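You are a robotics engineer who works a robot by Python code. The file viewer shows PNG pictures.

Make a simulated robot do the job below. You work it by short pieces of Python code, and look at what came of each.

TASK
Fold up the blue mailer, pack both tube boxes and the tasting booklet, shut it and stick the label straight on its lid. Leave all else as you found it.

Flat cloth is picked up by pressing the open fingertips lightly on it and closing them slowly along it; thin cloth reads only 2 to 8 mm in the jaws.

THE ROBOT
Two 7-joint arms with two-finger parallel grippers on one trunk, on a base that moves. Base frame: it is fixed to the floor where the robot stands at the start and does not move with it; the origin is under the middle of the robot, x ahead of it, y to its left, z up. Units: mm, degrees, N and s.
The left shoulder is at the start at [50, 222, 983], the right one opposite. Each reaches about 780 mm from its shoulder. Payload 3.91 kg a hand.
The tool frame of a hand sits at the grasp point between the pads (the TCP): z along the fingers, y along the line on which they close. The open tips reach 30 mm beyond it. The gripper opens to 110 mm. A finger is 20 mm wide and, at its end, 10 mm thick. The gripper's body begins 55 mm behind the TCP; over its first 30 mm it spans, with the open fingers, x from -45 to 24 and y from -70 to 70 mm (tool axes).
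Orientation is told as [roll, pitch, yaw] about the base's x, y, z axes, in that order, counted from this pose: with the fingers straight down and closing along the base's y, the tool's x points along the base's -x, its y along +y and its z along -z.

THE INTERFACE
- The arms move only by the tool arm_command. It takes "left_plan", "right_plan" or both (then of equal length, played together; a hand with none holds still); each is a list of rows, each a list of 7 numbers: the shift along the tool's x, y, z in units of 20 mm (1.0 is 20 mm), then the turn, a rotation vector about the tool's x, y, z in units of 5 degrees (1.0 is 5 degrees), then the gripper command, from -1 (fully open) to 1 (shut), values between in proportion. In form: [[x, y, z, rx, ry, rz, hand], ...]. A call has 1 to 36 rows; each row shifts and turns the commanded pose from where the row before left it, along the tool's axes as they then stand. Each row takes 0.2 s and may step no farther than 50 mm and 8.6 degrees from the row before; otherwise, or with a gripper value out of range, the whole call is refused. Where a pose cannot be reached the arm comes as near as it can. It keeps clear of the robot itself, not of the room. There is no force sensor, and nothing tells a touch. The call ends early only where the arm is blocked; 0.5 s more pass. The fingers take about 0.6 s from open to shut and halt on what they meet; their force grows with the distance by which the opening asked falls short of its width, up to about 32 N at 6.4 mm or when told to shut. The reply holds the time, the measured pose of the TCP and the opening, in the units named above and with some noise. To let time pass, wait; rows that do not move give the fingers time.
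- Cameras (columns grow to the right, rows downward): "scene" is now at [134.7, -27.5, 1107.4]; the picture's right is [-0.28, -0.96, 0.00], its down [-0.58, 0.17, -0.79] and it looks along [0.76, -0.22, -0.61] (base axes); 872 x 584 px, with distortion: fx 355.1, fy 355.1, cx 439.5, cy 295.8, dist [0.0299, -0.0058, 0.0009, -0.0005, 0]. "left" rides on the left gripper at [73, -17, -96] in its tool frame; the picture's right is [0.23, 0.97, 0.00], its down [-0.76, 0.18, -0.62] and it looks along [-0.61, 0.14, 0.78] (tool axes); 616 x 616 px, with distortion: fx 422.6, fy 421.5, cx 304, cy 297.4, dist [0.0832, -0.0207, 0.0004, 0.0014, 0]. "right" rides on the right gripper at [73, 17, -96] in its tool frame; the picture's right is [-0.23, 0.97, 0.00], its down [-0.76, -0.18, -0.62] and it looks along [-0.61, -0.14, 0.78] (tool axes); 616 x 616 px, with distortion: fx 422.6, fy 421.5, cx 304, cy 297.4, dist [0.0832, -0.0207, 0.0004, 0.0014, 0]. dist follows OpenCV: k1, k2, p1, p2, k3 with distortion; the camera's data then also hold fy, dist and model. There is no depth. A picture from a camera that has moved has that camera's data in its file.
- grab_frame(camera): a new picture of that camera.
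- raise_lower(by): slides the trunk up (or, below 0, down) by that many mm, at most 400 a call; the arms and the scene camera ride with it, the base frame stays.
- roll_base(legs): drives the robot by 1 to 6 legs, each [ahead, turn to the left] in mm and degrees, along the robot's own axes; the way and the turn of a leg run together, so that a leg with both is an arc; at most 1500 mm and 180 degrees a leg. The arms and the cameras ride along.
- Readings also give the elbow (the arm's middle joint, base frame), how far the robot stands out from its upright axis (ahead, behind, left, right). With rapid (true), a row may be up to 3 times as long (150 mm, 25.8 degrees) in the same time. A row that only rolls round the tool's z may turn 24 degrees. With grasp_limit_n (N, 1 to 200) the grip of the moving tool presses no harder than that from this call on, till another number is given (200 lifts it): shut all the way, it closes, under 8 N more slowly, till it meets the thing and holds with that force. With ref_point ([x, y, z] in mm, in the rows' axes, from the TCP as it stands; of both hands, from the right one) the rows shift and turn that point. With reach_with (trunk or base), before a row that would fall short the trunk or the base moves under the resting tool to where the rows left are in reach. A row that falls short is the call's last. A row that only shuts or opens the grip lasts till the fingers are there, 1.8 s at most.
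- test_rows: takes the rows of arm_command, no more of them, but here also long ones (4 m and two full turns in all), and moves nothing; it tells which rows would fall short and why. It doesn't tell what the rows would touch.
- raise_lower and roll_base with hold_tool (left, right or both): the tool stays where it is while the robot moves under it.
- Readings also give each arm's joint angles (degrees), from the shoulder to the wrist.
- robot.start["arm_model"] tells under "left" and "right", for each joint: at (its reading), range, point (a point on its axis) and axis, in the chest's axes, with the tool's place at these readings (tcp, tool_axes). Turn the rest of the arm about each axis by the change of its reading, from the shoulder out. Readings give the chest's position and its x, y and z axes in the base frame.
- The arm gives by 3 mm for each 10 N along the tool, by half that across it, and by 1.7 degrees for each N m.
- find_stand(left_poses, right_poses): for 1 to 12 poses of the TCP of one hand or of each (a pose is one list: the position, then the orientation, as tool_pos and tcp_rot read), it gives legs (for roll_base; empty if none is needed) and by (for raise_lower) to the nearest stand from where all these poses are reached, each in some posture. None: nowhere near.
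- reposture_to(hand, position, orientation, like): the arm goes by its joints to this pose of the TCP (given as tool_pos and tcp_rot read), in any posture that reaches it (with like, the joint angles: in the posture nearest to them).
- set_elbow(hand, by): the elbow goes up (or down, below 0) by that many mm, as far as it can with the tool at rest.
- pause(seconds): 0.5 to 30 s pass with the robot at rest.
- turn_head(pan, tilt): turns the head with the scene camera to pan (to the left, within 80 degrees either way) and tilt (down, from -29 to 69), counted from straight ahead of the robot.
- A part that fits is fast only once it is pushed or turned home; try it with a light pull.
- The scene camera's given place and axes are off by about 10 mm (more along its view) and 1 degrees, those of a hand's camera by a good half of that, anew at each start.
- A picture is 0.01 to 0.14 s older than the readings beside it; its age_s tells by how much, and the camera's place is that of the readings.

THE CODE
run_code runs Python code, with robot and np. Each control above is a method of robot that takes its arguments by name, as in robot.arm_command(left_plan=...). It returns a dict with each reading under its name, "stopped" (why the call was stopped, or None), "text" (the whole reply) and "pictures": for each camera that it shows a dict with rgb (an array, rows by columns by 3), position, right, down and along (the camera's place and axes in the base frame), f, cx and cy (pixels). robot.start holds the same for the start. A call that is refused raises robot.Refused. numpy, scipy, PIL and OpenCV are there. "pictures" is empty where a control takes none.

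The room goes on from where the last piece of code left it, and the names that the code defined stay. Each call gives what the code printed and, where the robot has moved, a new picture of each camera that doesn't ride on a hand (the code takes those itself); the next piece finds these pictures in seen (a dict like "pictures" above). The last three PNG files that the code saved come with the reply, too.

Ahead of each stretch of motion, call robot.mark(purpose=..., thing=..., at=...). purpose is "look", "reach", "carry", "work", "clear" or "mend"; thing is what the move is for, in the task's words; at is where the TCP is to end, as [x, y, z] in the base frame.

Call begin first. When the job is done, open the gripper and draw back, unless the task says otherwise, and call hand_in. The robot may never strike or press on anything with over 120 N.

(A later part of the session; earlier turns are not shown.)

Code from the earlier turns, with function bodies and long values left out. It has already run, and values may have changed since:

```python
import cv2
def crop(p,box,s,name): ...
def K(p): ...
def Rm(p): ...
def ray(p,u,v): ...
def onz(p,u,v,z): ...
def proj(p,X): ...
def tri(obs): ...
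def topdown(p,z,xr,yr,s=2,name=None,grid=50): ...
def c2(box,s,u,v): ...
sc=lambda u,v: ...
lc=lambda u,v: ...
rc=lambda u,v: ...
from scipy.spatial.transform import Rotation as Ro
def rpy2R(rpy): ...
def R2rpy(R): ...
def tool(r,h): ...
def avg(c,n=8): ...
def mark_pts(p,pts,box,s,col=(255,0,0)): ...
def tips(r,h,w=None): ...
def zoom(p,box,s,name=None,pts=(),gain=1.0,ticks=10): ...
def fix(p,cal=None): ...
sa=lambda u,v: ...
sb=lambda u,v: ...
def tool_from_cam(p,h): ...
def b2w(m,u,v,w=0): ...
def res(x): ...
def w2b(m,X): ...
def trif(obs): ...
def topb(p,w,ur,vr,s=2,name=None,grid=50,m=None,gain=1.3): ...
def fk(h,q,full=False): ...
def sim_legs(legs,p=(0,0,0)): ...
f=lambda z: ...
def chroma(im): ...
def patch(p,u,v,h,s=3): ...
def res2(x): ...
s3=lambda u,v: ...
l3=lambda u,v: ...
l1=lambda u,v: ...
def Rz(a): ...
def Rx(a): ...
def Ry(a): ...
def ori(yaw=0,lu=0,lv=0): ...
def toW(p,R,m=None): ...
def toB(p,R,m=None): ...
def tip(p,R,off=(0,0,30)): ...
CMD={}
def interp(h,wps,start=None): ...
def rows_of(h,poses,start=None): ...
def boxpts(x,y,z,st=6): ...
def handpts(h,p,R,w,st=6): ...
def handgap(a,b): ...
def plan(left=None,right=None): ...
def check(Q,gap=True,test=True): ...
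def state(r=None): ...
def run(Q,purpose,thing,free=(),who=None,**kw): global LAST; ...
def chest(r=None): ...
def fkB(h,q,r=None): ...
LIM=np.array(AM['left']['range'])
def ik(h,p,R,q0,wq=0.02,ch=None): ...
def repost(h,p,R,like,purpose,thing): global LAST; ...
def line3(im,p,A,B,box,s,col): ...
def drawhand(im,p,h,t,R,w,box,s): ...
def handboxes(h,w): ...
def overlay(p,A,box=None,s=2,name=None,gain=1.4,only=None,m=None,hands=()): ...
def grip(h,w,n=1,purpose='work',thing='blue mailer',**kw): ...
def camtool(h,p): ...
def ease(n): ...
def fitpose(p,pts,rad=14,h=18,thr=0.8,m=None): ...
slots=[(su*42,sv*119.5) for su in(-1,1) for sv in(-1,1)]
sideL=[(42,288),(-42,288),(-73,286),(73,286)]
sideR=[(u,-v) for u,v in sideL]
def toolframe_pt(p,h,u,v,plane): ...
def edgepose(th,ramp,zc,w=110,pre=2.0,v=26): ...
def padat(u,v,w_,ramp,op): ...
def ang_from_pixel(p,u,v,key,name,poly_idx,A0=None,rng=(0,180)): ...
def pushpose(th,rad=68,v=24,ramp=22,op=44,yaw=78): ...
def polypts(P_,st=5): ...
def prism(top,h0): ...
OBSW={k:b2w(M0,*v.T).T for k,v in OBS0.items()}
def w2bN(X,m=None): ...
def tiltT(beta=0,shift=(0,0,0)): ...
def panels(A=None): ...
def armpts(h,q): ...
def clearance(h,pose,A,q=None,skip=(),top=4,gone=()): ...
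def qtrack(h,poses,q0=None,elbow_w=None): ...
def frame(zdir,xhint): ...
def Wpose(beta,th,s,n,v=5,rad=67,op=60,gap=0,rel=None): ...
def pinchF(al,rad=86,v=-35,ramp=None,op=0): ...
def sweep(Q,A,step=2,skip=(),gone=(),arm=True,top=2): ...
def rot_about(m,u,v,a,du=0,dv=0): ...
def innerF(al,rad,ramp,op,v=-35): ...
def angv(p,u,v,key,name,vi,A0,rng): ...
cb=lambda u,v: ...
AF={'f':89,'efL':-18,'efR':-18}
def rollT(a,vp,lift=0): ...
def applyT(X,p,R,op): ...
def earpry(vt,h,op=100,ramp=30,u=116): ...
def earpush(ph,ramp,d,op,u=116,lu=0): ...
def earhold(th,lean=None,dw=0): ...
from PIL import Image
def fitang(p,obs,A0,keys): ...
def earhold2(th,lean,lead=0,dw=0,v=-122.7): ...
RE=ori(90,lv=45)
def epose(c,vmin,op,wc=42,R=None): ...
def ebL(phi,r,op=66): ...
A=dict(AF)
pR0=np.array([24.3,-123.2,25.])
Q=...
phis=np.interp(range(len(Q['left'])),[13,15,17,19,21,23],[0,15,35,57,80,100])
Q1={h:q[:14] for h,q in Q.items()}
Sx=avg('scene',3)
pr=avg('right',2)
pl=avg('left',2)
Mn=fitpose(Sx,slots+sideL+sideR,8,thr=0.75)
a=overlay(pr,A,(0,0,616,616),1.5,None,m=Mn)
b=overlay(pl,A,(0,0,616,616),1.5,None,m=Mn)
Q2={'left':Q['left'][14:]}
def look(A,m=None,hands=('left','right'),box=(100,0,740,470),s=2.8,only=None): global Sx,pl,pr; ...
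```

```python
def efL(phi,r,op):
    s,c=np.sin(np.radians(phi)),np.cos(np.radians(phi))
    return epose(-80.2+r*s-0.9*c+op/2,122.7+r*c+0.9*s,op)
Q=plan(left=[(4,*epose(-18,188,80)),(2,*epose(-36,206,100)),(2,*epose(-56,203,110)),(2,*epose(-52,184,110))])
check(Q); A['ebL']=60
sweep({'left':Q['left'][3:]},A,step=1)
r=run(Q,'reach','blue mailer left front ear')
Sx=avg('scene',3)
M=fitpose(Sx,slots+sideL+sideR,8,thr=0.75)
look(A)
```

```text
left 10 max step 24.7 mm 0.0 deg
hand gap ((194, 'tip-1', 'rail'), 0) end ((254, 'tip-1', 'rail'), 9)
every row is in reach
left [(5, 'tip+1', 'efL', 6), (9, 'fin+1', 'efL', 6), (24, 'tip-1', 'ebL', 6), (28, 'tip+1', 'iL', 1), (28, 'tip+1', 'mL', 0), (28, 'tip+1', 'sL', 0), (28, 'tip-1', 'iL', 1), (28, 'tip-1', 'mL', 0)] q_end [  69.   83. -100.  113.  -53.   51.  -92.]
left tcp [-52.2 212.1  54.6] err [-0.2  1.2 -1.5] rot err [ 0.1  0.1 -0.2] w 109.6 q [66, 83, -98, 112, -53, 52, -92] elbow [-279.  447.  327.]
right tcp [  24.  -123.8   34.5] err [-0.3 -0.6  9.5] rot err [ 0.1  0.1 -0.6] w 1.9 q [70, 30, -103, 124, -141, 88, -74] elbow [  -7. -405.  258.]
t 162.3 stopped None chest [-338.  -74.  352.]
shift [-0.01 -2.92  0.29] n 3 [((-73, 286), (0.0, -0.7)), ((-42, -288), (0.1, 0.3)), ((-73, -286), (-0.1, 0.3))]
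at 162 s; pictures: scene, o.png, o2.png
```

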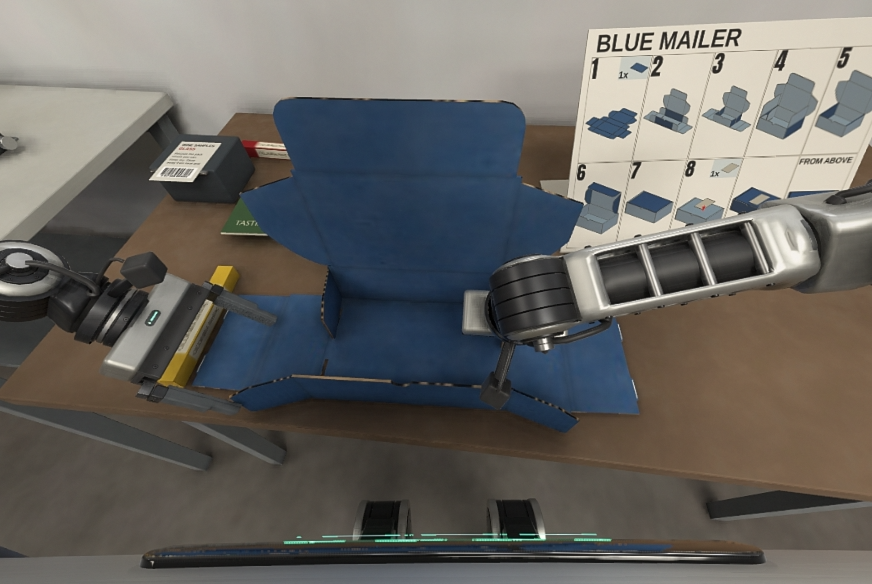

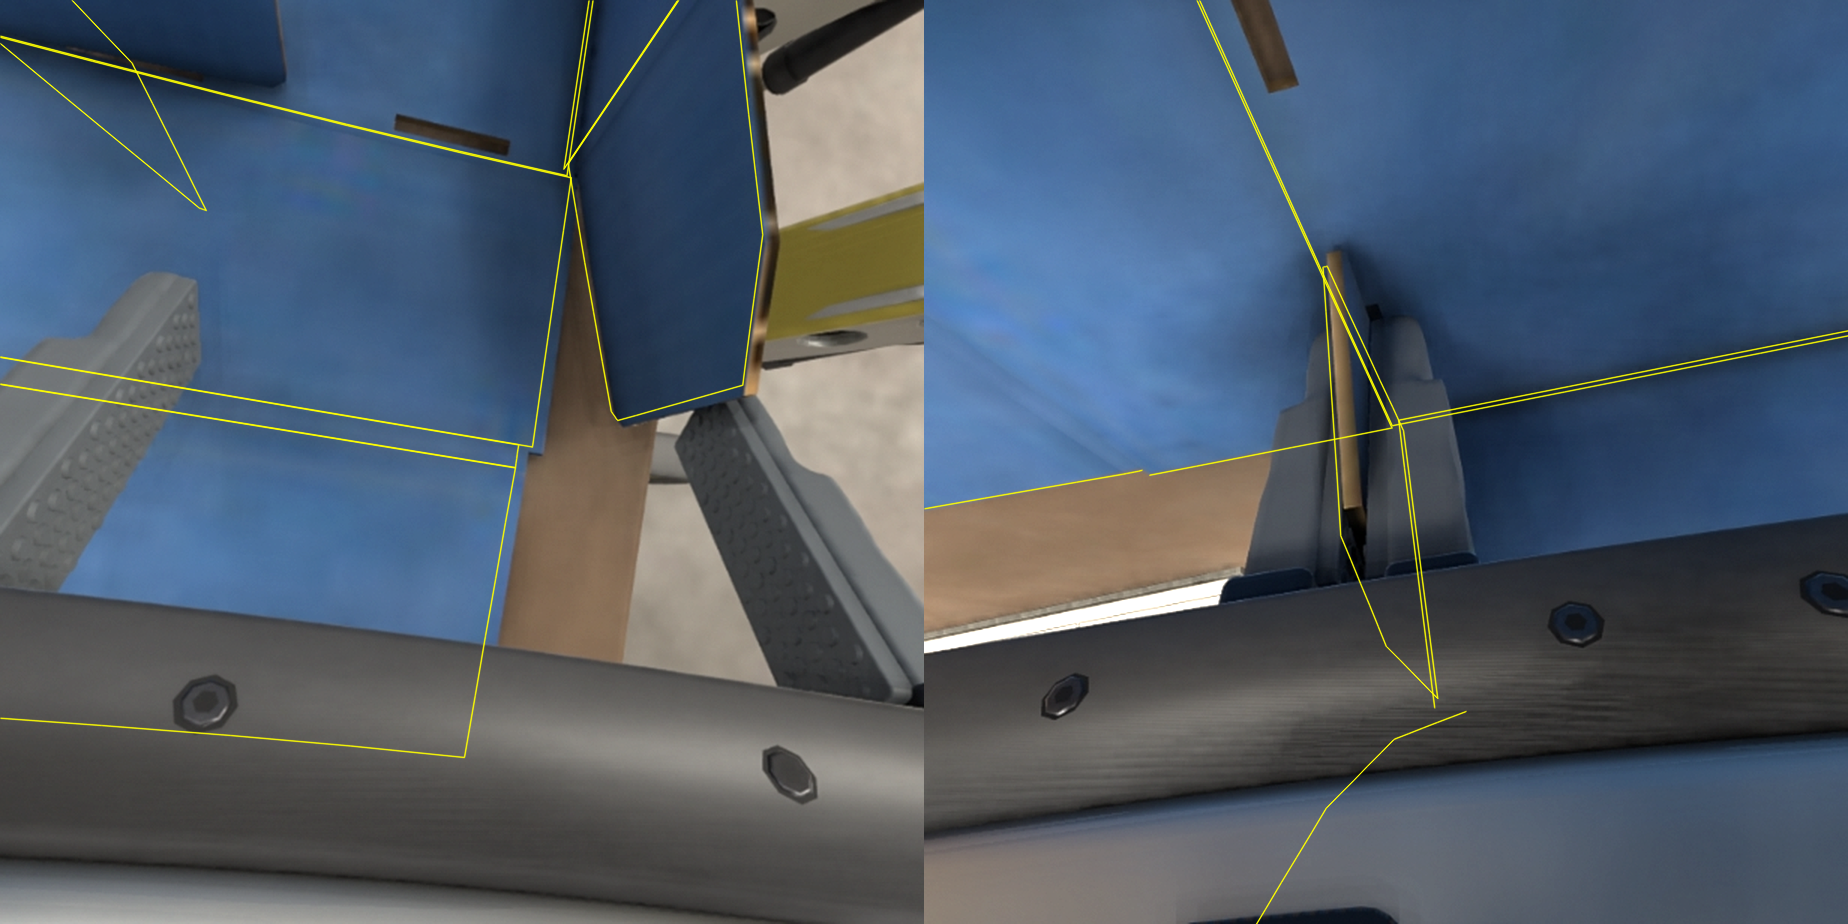

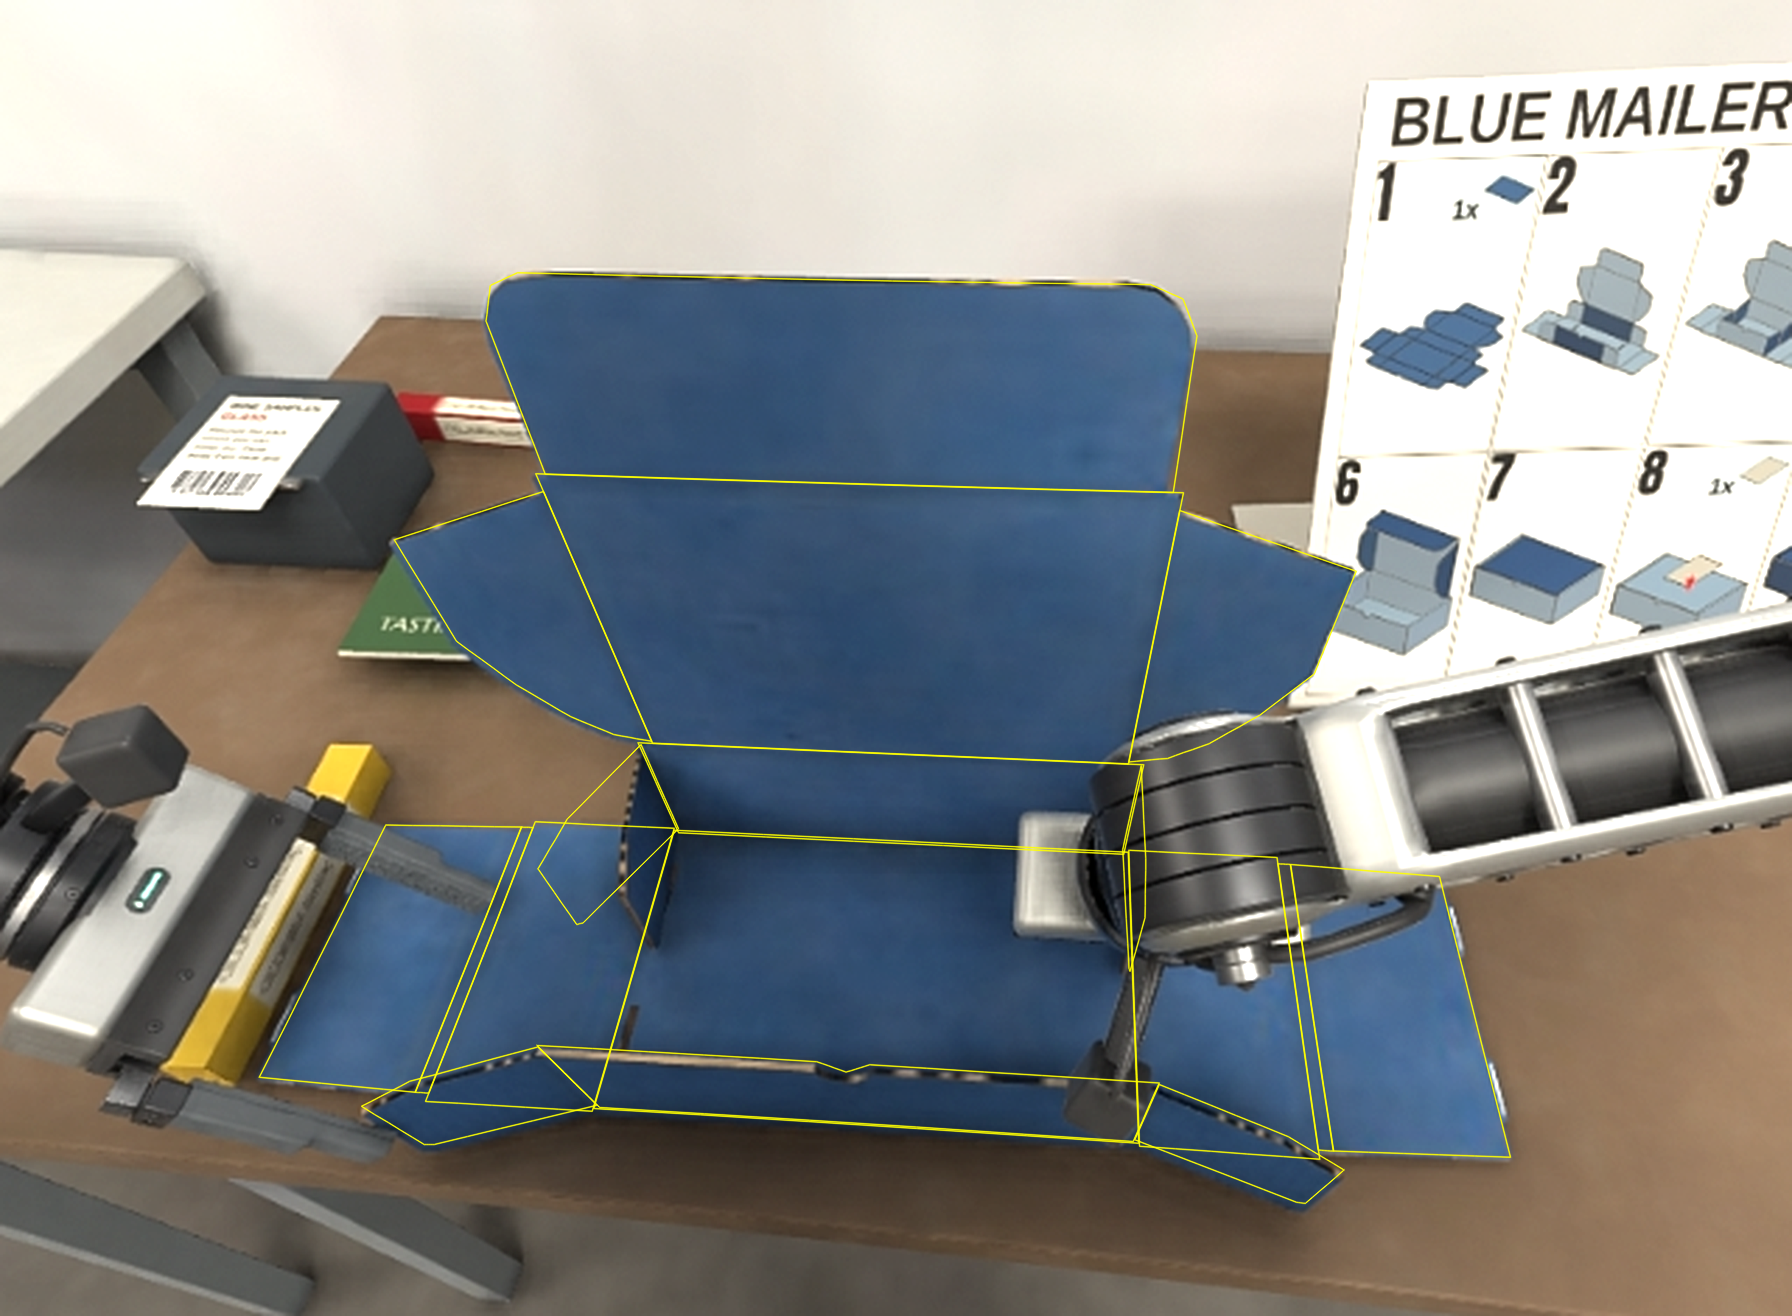

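```python
def both(phi,r,op=None):
    s,c=np.sin(np.radians(phi)),np.cos(np.radians(phi))
    u=78.7-r*s+0.9*c
    if op is None: op=2*(u-9)
    else: r=(78.7-op/2-min(9,max(0,(phi-80)*0.45)))/s
    return epose(-1.5,122.7+r*c+0.9*s-2,op)
W=[(2,*efL(-8,62,110)),(2,*efL(14,60,104)),(2,*efL(38,58,80)),(2,*efL(62,55,56)),(2,*both(88,0,50)),(2,*both(112,0,50)),(2,*both(132,0,50)),(2,*both(146,60)),(2,*both(156,61))]
for w in W: print(w[1].round(1),round(w[3]))
Q=plan(left=W); check(Q)
ph=np.interp(range(18),[-1,1,3,5,7,9,11,13,15,17],[-18,-8,14,38,62,88,112,132,146,156])
sweep(Q,lambda i:{**A,'efL':ph[i],'ebL':max(94,ph[i])},step=1)
```

```text
[-34.7 210.8  56.1] 110
[-14.6 208.   56.1] 104
[ -5.2 195.8  56.1] 80
[ -4.1 176.2  56.1] 56
[ -1.5 150.2  56.1] 50
[ -1.5 130.3  56.1] 50
[ -1.5 108.   56.1] 50
[-1.5 98.3 56.1] 71
[-1.5 92.2 56.1] 88
left 18 max step 13.1 mm 0.1 deg
hand gap ((134, 'tip+1', 'rail'), 17) end ((134, 'tip+1', 'rail'), 17)
every row is in reach
left [(0, 'tip+1', 'efL', 14), (1, 'tip-1', 'ebL', 10), (3, 'fin-1', 'ebL', 17), (4, 'fin+1', 'efL', 2), (28, 'tip+1', 'sL', 2), (28, 'tip-1', 'mL', 0), (28, 'tip-1', 'sL', 0)] q_end [  71.   63. -100.  114.  -67.   40.  -66.]
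at 162 s; pictures: scene
```

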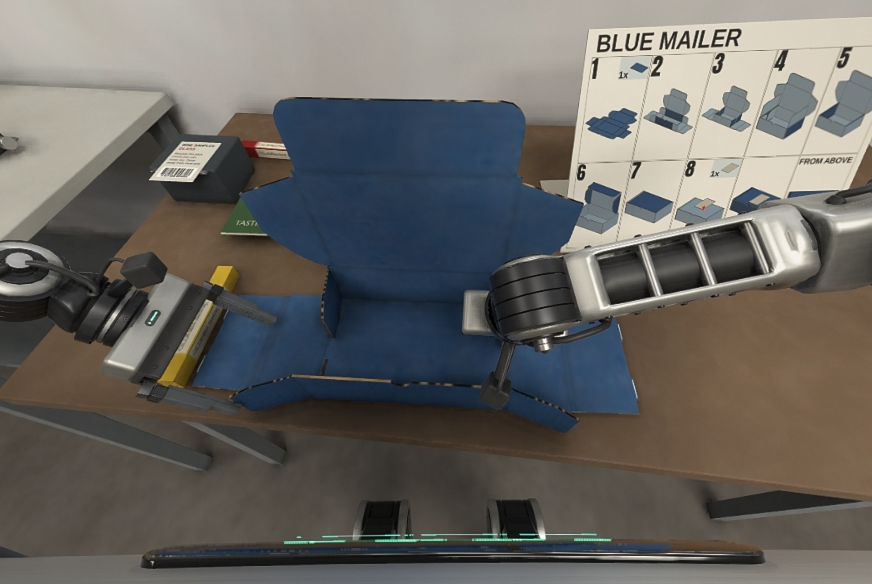

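```python
r=run(Q,'work','blue mailer left ears')
A.update(efL=152,ebL=152)
look(A)
```

```text
left tcp [-1.8 91.2 56.9] err [-0.3 -1.   0.8] rot err [ 0.1  0.1 -0.2] w 87.7 q [76, 62, -106, 114, -64, 38, -67] elbow [-180.  423.  307.]
right tcp [  23.4 -121.1   34.5] err [-0.3 -0.7  9.5] rot err [-0.  -0.1 -0.6] w 1.9 q [70, 30, -103, 124, -141, 88, -75] elbow [ -10. -400.  255.]
t 166.4 stopped None chest [-339.  -69.  350.]
at 166 s; pictures: scene, o.png, o2.png
```

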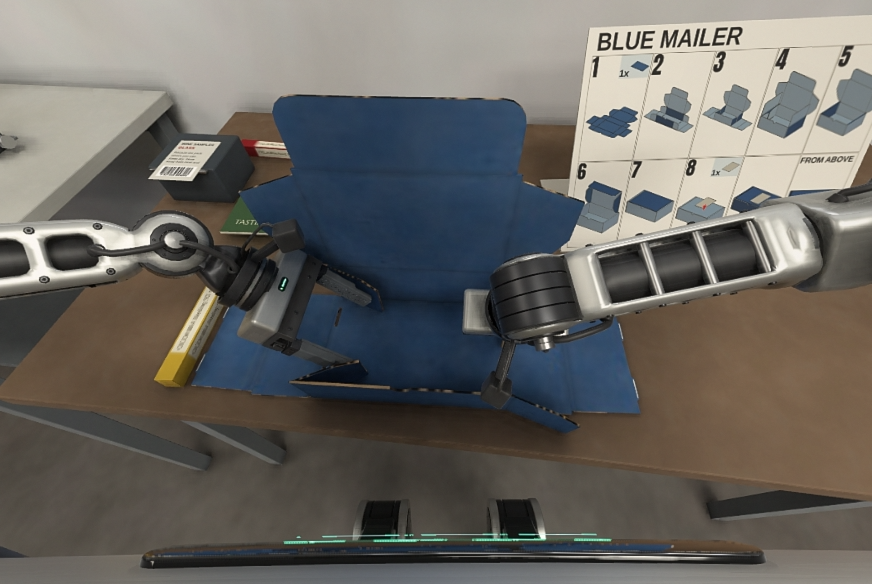

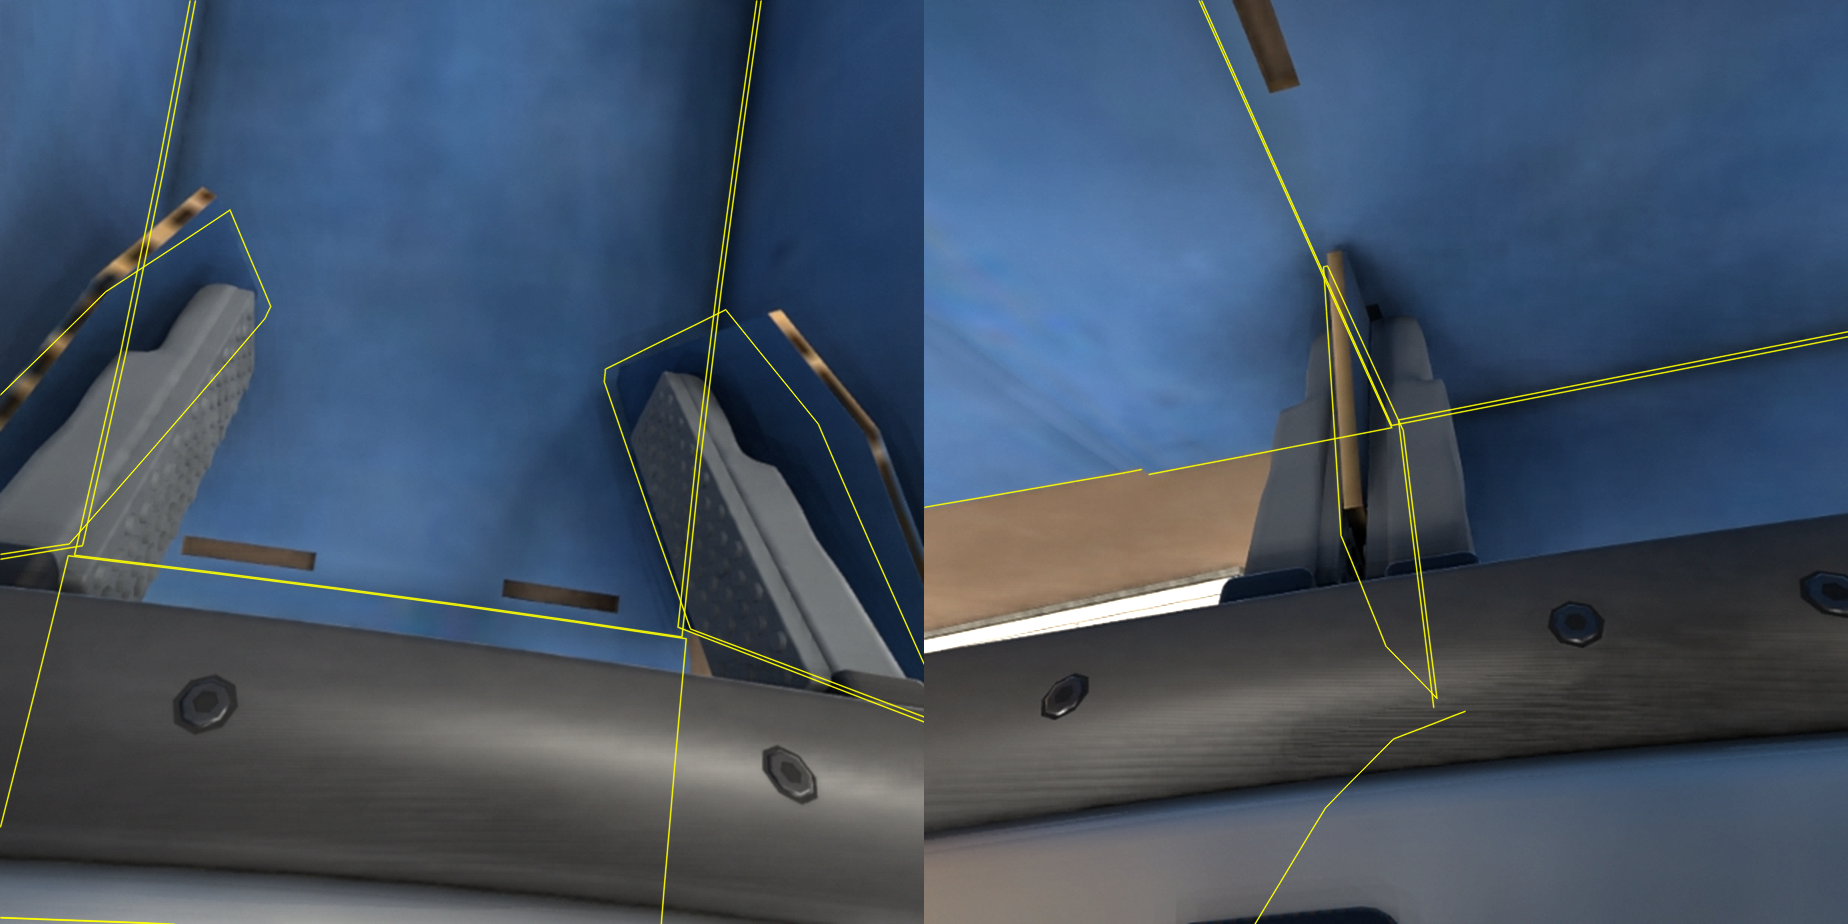

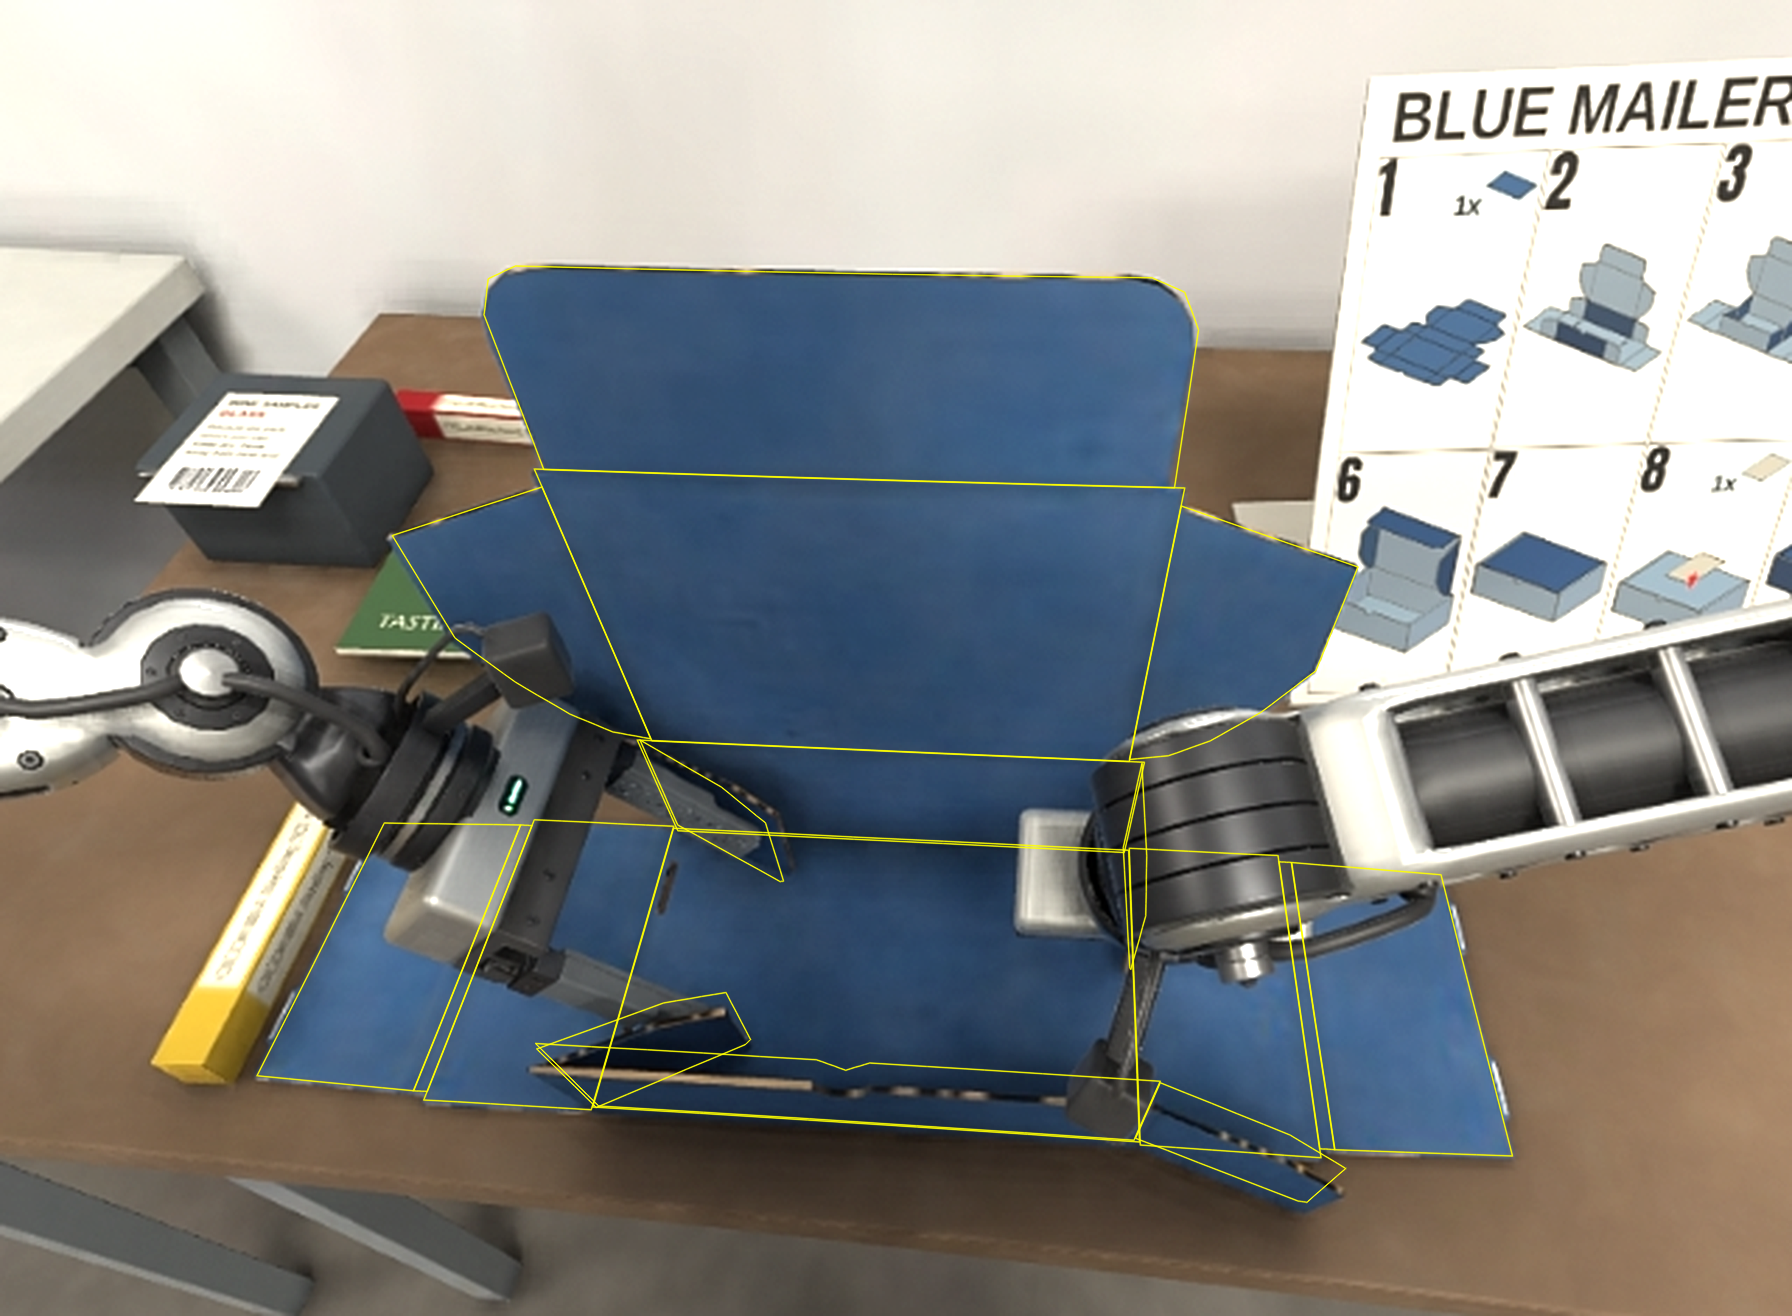

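```python
robot.mark(purpose='work',thing='blue mailer left ears',at=[round(float(a),1) for a in CMD['left'][0]])
LAST=robot.pause(seconds=4.5)
pl=avg('left',3); pr=avg('right',3)
def slotfit(p,sv,s=8,name=None,w=0):
    q=fix(p); out=[]; ims=[]
    for su in (1,-1):
        im=topb(q,w,(su*42-22,su*42+22),(sv*119.5-10,sv*119.5+10),s,None,0,gain=1).astype(float)
        m=(im[...,0]-im[...,2])/(im.sum(2)+10)>-0.03
        n,lab,stt,cen=cv2.connectedComponentsWithStats(m.astype(np.uint8))
        ims.append(np.clip(im*2,0,255).astype(np.uint8))
        if n<2: out.append(None); continue
        k=1+np.argmax(stt[1:,4]); x,y,ww,hh,ar=stt[k]
        out.append((round(su*42+22-cen[k][1]/s,2),round(sv*119.5+10-cen[k][0]/s,2),round(hh/s,1),round(ar/hh/s,1)))
    if name: Image.fromarray(np.hstack(ims)).save(name)
    return out
print(slotfit(pl,1,name='sl.png')); print(slotfit(pr,-1,name='sr.png'))
```

```text
[(np.float64(38.87), np.float64(119.48), np.float64(32.0), np.float64(4.2)), (np.float64(-43.71), np.float64(119.1), np.float64(31.8), np.float64(3.8))]
[(np.float64(32.48), np.float64(-126.8), np.float64(32.1), np.float64(2.9)), (np.float64(-49.27), np.float64(-119.05), np.float64(37.9), np.float64(15.0))]
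at 171 s; pictures: scene, sl.png, sr.png
```

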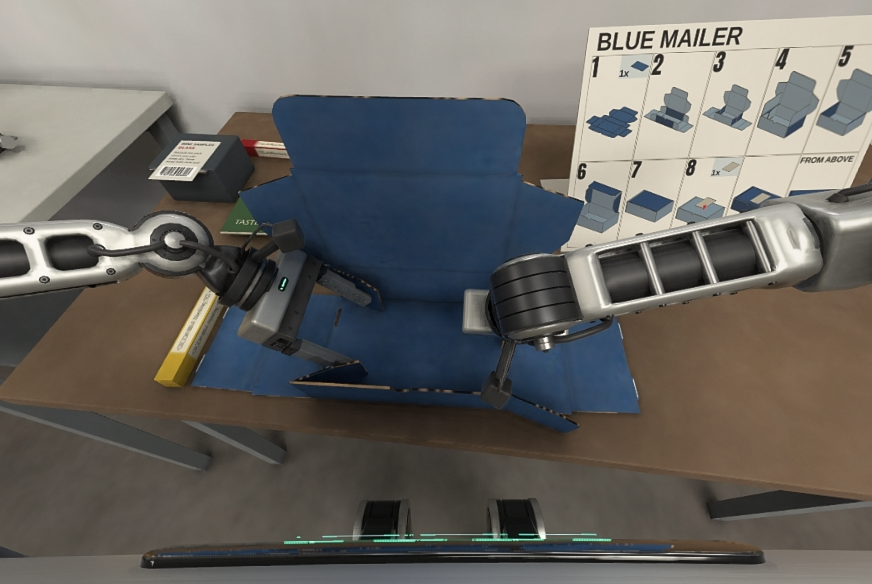

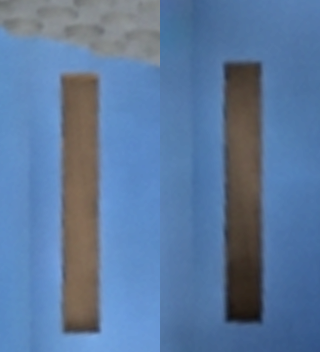

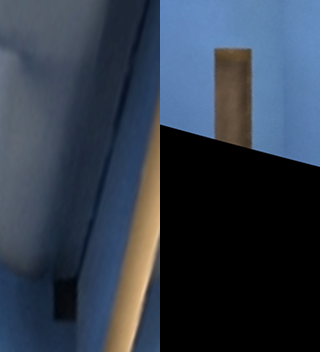

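```python
c=b2w(M,-1.2,0.4); M=dict(M); M['x'],M['y'],M['yaw']=c[0],c[1],M['yaw']+0.5
y=w2bN(OBSW['yellow']); print('yellow',y.min(0).round(),y.max(0).round(), [y[np.abs(y[:,0]-u)<8][:,1].min().round() for u in(-40,0,40)])
tp,tR=toB(*tool(LAST,'right')); print(tp, (Ro.from_matrix(tR@ori(0,lu=-24.5).T).as_rotvec(degrees=True)).round(2))
def kpose(v,w,lam,op,k=10,uc=10,s=1):
    "pose with the inner finger's tip corner (k mm outside its pad) at (v,w); s=+1 left side, -1 right side"
    R=ori(0,lv=s*lam); return np.array([uc,s*v,w])-R@[0,-s*(op/2+k),30],R,op
piv=np.array([78.7,0,-0.9])
pB=piv+Ry(3.3)@(tp-piv); RB=Ry(3.3)@tR
print(pB)
rollR=lambda a,dz:applyT(rollT(a,-126),pB-[0,0,dz],RB,0)
Q=plan(left=[(2,*both(140,58)),(2,*both(112,0,50)),(2,*epose(0,152,40,wc=45)),(12,*kpose(302,47,60,0))],
       right=[(6,None,None,0),(4,pB-[0,0,3],RB,0),(5,*rollR(1.0,2.5)),(3,*rollR(4,2.5)),(3,*rollR(9,2.5))])
check(Q)
def Ai(i):
    a=np.interp(i,[9,14,17,20],[0,1,4,9]); return {**A,'b':88.7,'efL':90,'ebL':95,'f':86,'T':rollT(a,-126)}
sweep({'left':Q['left'][6:]},lambda i:Ai(i+6),step=1)
sweep({'right':Q['right'][-1:]},Ai(20),skip=[('tip','ebR'),('fin','ebR')])
print(clearance('left',(*toW(*kpose(263,38,60,0)[:2]),0),Ai(20),top=8))
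```

```text
yellow [-73. 298.  -1.] [117. 323.  20.] [np.float64(298.0), np.float64(298.0), np.float64(299.0)]
[  23.63861691 -121.684937     34.52796789] [ 0.09 -0.1  -1.23]
[  25.76929528 -121.684937     37.63877677]
left 21 max step 24.6 mm 7.6 deg
right 21 max step 3.4 mm 1.7 deg
hand gap ((137, 'tip+1', 'rail'), 0) end ((384, 'tip-1', 'rail'), 20)
left hand would fall short: row 17, 18 (row 17: joint 6, 7 at its end (1 is at the shoulder); short by 5.0 mm and 7.0 degrees; another posture of the arm reaches the last pose; with reach_with the robot looks for a place from which the rows are in reach)
left [(4, 'tip+1', 'yellow', 7), (14, 'fin+1', 'yellow', 6), (17, 'tip+1', 'iL', 6), (19, 'tip-1', 'iL', 12), (19, 'tip-1', 'yellow', 9), (23, 'tip+1', 'table', 4), (26, 'tip+1', 'mL', 1), (26, 'tip+1', 'sL', 1)] q_end [  10.   39.   17.   80.  -87.  114. -171.]
right [(4, 'tip+1', 'base', 0), (4, 'tip-1', 'base', 0), (4, 'tip-1', 'sR', 0), (5, 'tip+1', 'sR', 0)] q_end [  69.   38. -100.  127. -140.   77.  -77.]
[(9, 'fin-1', 'iL'), (10, 'fin+1', 'yellow'), (14, 'tip+1', 'yellow'), (14, 'tip-1', 'iL'), (23, 'tip+1', 'table'), (24, 'fin+1', 'iL'), (24, 'fin-1', 'yellow'), (24, 'tip+1', 'iL')]
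at 171 s; pictures: scene
```

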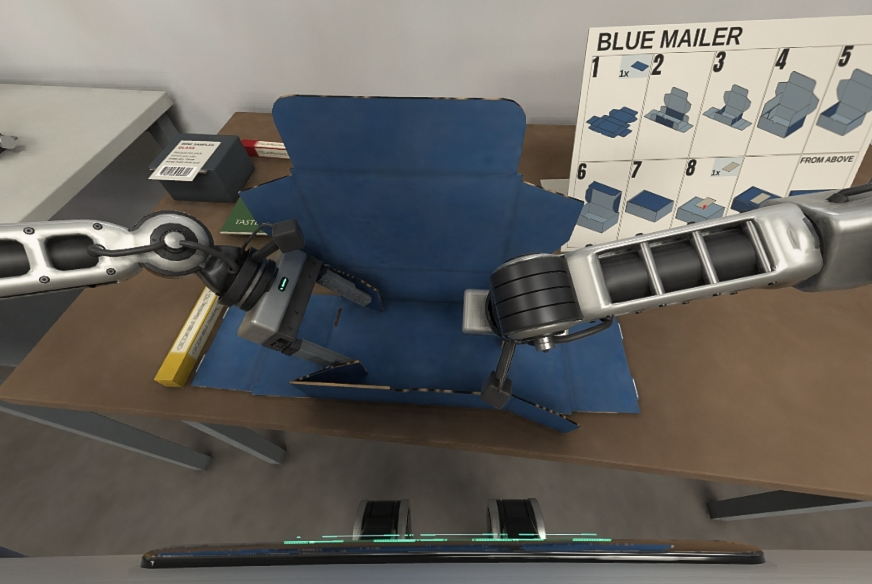

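```python
print(LIM.T)
YAW={1:180,-1:0}; UC={1:-24,-1:10}
def kpose(v,w,lam,op,k=10,s=1,uc=None,yaw=None):
    "pose with the inner finger's tip corner (k mm outside its pad) at (v,w); s=+1 left side, -1 right side"
    yaw=YAW[s] if yaw is None else yaw; uc=UC[s] if uc is None else uc
    R=ori(yaw,lv=s*lam); R0_=ori(0,lv=s*lam); return np.array([uc,s*v,w])-R0_@[0,-s*(op/2+k),30],R,op
def chain(a,b,c=None):
    "hinges B and C and the inner wall's direction for crease angles a,b,c (left side, v w)"
    c=b if c is None else c; d=lambda t:np.array([np.cos(np.radians(t)),np.sin(np.radians(t))])
    B=np.array([125.3,-0.9])+78.7*d(a); C=B+6.5*d(a+b); return B,C,d(a+b+c)
def cpt(a,b,d):
    B,C,e=chain(a,b); return C+d*e+0.9*np.array([e[1],-e[0]])
def curl(s=1,**kw):
    W=[]
    for a,b,d,lam,op,k in [(12,5,52,60,0,10),(24,10,52,58,0,10),(38,13,52,55,0,10),(52,15,52,51,0,10),(66,18,52,47,20,10),(78,20,51,42,45,10),(89,22,50,38,63,10),
                           (90,31,46,32,63,3),(90,38,48,27,63,0),(90,45,50,20,63,0),(90,55,52,9,59,0),(90,65,56,1,51,0),(90,75,64,0,39,0),(90,83,67,0,24,0)]:
        v,w=cpt(a,b,d); W.append((kpose(v,w,lam,op,k,s,**kw),dict(sL=a,iL=2*b) if s>0 else dict(sR=a,iR=2*b)))
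    return W
for yaw,uc in((0,10),(180,-24)):
    q=np.array(LAST['left_joint angles'],float); q[6]+=-90 if yaw==0 else 90
    print('yaw',yaw)
    for (p,R,op),a in [(kpose(302,47,60,0,yaw=yaw,uc=uc),{})]+curl(yaw=yaw,uc=uc):
        q,e=ik('left',p,R,q); Aa={**A,'b':88.7,'efL':90,'ebL':90,'f':86,**a}
        print(p.round(0),q.round(0),round(e,1),clearance('left',(*toW(p,R),op),Aa,q,top=3,skip=[('tip','iL')]))
```

```text
[[ -66.  -23. -147.    2. -164. -115. -172.]
 [ 170.  147.  147.  144.  164.  115.  172.]]
yaw 0
[ 10. 333.  53.] [  10.   39.   17.   80.  -87.  114. -171.] 41.9 [(10, 'tip+1', 'yellow'), (19, 'tip-1', 'yellow'), (25, 'fin+1', 'yellow')]
[ 10. 288.  42.] [   9.   34.   15.   85.  -90.  112. -171.] 31.6 [(3, 'fin-1', 'iL'), (9, 'fin+1', 'iL'), (10, 'fin+1', 'yellow')]
[ 10. 271.  78.] [  10.   34.   15.   89.  -88.  114. -171.] 10.0 [(4, 'fin-1', 'iL'), (17, 'fin+1', 'iL'), (48, 'rail', 'yellow')]
[ 10. 245. 108.] [  11.   33.   14.   97.  -88.  114. -166.] 0.0 [(11, 'fin-1', 'iL'), (24, 'fin+1', 'iL'), (46, 'tip+1', 'mL')]
[ 10. 214. 130.] [  13.   32.   12.  105.  -89.  113. -157.] 0.0 [(17, 'fin-1', 'iL'), (28, 'fin+1', 'iL'), (42, 'tip+1', 'mL')]
[ 10. 184. 134.] [  14.   31.    7.  111.  -93.  112. -151.] 0.0 [(22, 'fin-1', 'iL'), (28, 'tip+1', 'mL'), (34, 'tip+1', 'sL')]
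[ 10. 162. 129.] [  15.   30.    2.  115.  -98.  112. -148.] 0.0 [(21, 'tip+1', 'mL'), (23, 'tip+1', 'sL'), (25, 'fin-1', 'iL')]
[ 10. 142. 119.] [  16.   29.   -3.  117. -103.  111. -145.] 0.0 [(23, 'tip+1', 'mL'), (23, 'tip+1', 'sL'), (27, 'bump', 'dL')]
[ 10. 127. 113.] [  18.   28.   -8.  119. -109.  112. -141.] 0.0 [(13, 'tip+1', 'sL'), (15, 'tip+1', 'mL'), (16, 'tip+1', 'ebL')]
[ 10. 117. 108.] [  20.   28.  -13.  120. -114.  113. -139.] 0.0 [(7, 'tip+1', 'sL'), (9, 'tip+1', 'ebL'), (11, 'tip+1', 'mL')]
[ 10. 111. 101.] [  24.   29.  -21.  121. -118.  114. -135.] 0.0 [(6, 'tip+1', 'sL'), (8, 'tip+1', 'ebL'), (10, 'tip+1', 'mL')]
[ 10. 105.  90.] [  32.   32.  -35.  121. -122.  114. -127.] 0.0 [(5, 'tip+1', 'sL'), (7, 'tip+1', 'ebL'), (8, 'tip+1', 'mL')]
[ 10. 102.  75.] [  37.   33.  -46.  119. -125.  114. -123.] 0.0 [(3, 'fin+1', 'mL'), (3, 'fin+1', 'sL'), (3, 'tip+1', 'sL')]
[ 10. 106.  55.] [  36.   34.  -48.  118. -128.  111. -124.] 0.0 [(1, 'fin+1', 'mL'), (1, 'fin+1', 'sL'), (1, 'tip+1', 'sL')]
[ 10. 114.  44.] [  34.   35.  -48.  117. -128.  109. -125.] 0.0 [(1, 'fin+1', 'mL'), (1, 'fin+1', 'sL'), (1, 'tip+1', 'sL')]
yaw 180
[-24. 333.  53.] [  64.   79. -100.   77.  -25.   78.  -34.] 0.0 [(10, 'tip-1', 'yellow'), (19, 'tip+1', 'yellow'), (25, 'fin-1', 'yellow')]
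[-24. 288.  42.] [  63.   78. -101.   85.  -26.   69.  -31.] 0.0 [(3, 'fin+1', 'iL'), (9, 'fin-1', 'iL'), (10, 'fin-1', 'yellow')]
[-24. 271.  78.] [ 68.  82. -99.  94. -31.  67. -22.] 0.0 [(4, 'fin+1', 'iL'), (17, 'fin-1', 'iL'), (48, 'rail', 'yellow')]
[-24. 245. 108.] [ 72.  85. -96. 104. -37.  64. -11.] 0.0 [(11, 'fin+1', 'iL'), (24, 'fin-1', 'iL'), (46, 'tip-1', 'mL')]
[-24. 214. 130.] [ 75.  85. -94. 112. -44.  61.   1.] 0.0 [(17, 'fin+1', 'iL'), (28, 'fin-1', 'iL'), (42, 'tip-1', 'mL')]
[-24. 184. 134.] [ 77.  83. -94. 118. -52.  57.  12.] 0.0 [(22, 'fin+1', 'iL'), (28, 'tip-1', 'mL'), (34, 'tip-1', 'sL')]
[-24. 162. 129.] [ 79.  80. -95. 122. -61.  55.  23.] 0.0 [(21, 'tip-1', 'mL'), (23, 'tip-1', 'sL'), (25, 'fin+1', 'iL')]
[-24. 142. 119.] [ 79.  76. -96. 124. -69.  54.  32.] 0.0 [(16, 'cam', 'dL'), (23, 'tip-1', 'mL'), (23, 'tip-1', 'sL')]
[-24. 127. 113.] [ 81.  71. -97. 127. -79.  55.  44.] 0.0 [(10, 'cam', 'dL'), (13, 'tip-1', 'sL'), (15, 'tip-1', 'mL')]
[-24. 117. 108.] [ 83.  67. -98. 128. -85.  58.  52.] 0.0 [(7, 'tip-1', 'sL'), (9, 'tip-1', 'efL'), (10, 'cam', 'dL')]
[-24. 111. 101.] [ 84.  62. -99. 129. -92.  63.  61.] 0.0 [(6, 'tip-1', 'sL'), (8, 'tip-1', 'efL'), (10, 'cam', 'dL')]
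[-24. 105.  90.] [  86.   53. -102.  128.  -98.   71.   72.] 0.0 [(5, 'tip-1', 'sL'), (7, 'tip-1', 'efL'), (8, 'tip-1', 'mL')]
[-24. 102.  75.] [  86.   46. -105.  127. -103.   77.   78.] 0.0 [(3, 'fin-1', 'mL'), (3, 'fin-1', 'sL'), (3, 'tip-1', 'sL')]
[-24. 106.  55.] [  84.   46. -107.  125. -106.   76.   78.] 0.0 [(1, 'fin-1', 'mL'), (1, 'fin-1', 'sL'), (1, 'tip-1', 'sL')]
[-24. 114.  44.] [  83.   47. -108.  125. -107.   74.   77.] 0.0 [(1, 'fin-1', 'mL'), (1, 'fin-1', 'sL'), (1, 'tip-1', 'sL')]
at 171 s; pictures: none, as the robot has not moved
```

```python
pe,Re,_=kpose(303,48,60,0)
Q=plan(left=[(2,*both(140,58)),(2,*both(112,0,50)),(2,*epose(-4,152,40,wc=46)),(6,np.array([-20,272,66.]),ori(135,lv=52.5),15),(6,pe,Re,0)],
       right=[(6,None,None,0),(4,pB-[0,0,3],RB,0),(5,*rollR(1.0,2.5)),(3,*rollR(4,2.5)),(3,*rollR(9,2.5))])
check(Q)
sweep({'left':Q['left'][6:]},lambda i:Ai(i+6),step=1)
```

```text
left 21 max step 25.0 mm 7.6 deg
right 21 max step 3.4 mm 1.7 deg
hand gap ((137, 'tip+1', 'rail'), 0) end ((385, 'tip+1', 'rail'), 20)
every row is in reach
left [(9, 'tip-1', 'yellow', 9), (20, 'tip+1', 'iL', 12), (20, 'tip+1', 'yellow', 10), (21, 'fin-1', 'yellow', 8), (24, 'tip-1', 'iL', 12), (30, 'tip-1', 'mL', 1), (30, 'tip-1', 'sL', 1), (32, 'tip-1', 'table', 1)] q_end [  72.   78. -109.   77.  -23.   78.  -35.]
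at 171 s; pictures: scene
```

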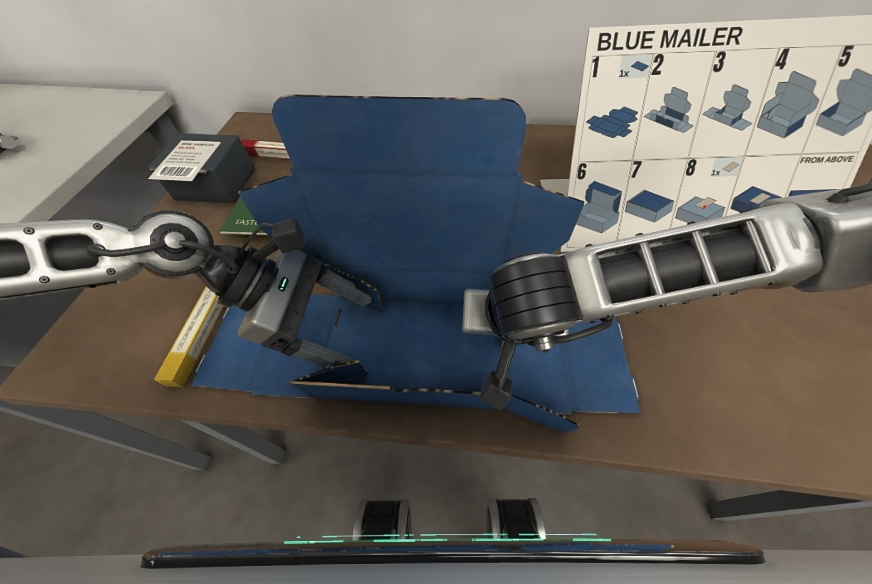

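```python
Qf=Q
r=run({h:q[:11] for h,q in Qf.items()},'reach','blue mailer left side wall',who='left')
A.update(b=88.7,efL=90,ebL=95,f=86)
look(A)
```

```text
left tcp [-17.7 260.1  63.5] err [ 0.3  0.8 -2.2] rot err [-0.2  0.1  0.2] w 18.9 q [70, 82, -100, 98, -38, 62, -68] elbow [-264.  452.  325.]
right tcp [  25.1 -121.9   36.1] err [-0.7 -0.1  1.3] rot err [-0.2 -0.5 -0.2] w 2.1 q [71, 31, -101, 124, -137, 87, -76] elbow [ -14. -404.  261.]
t 174.0 stopped None chest [-337.  -66.  351.]
at 174 s; pictures: scene, o.png, o2.png
```

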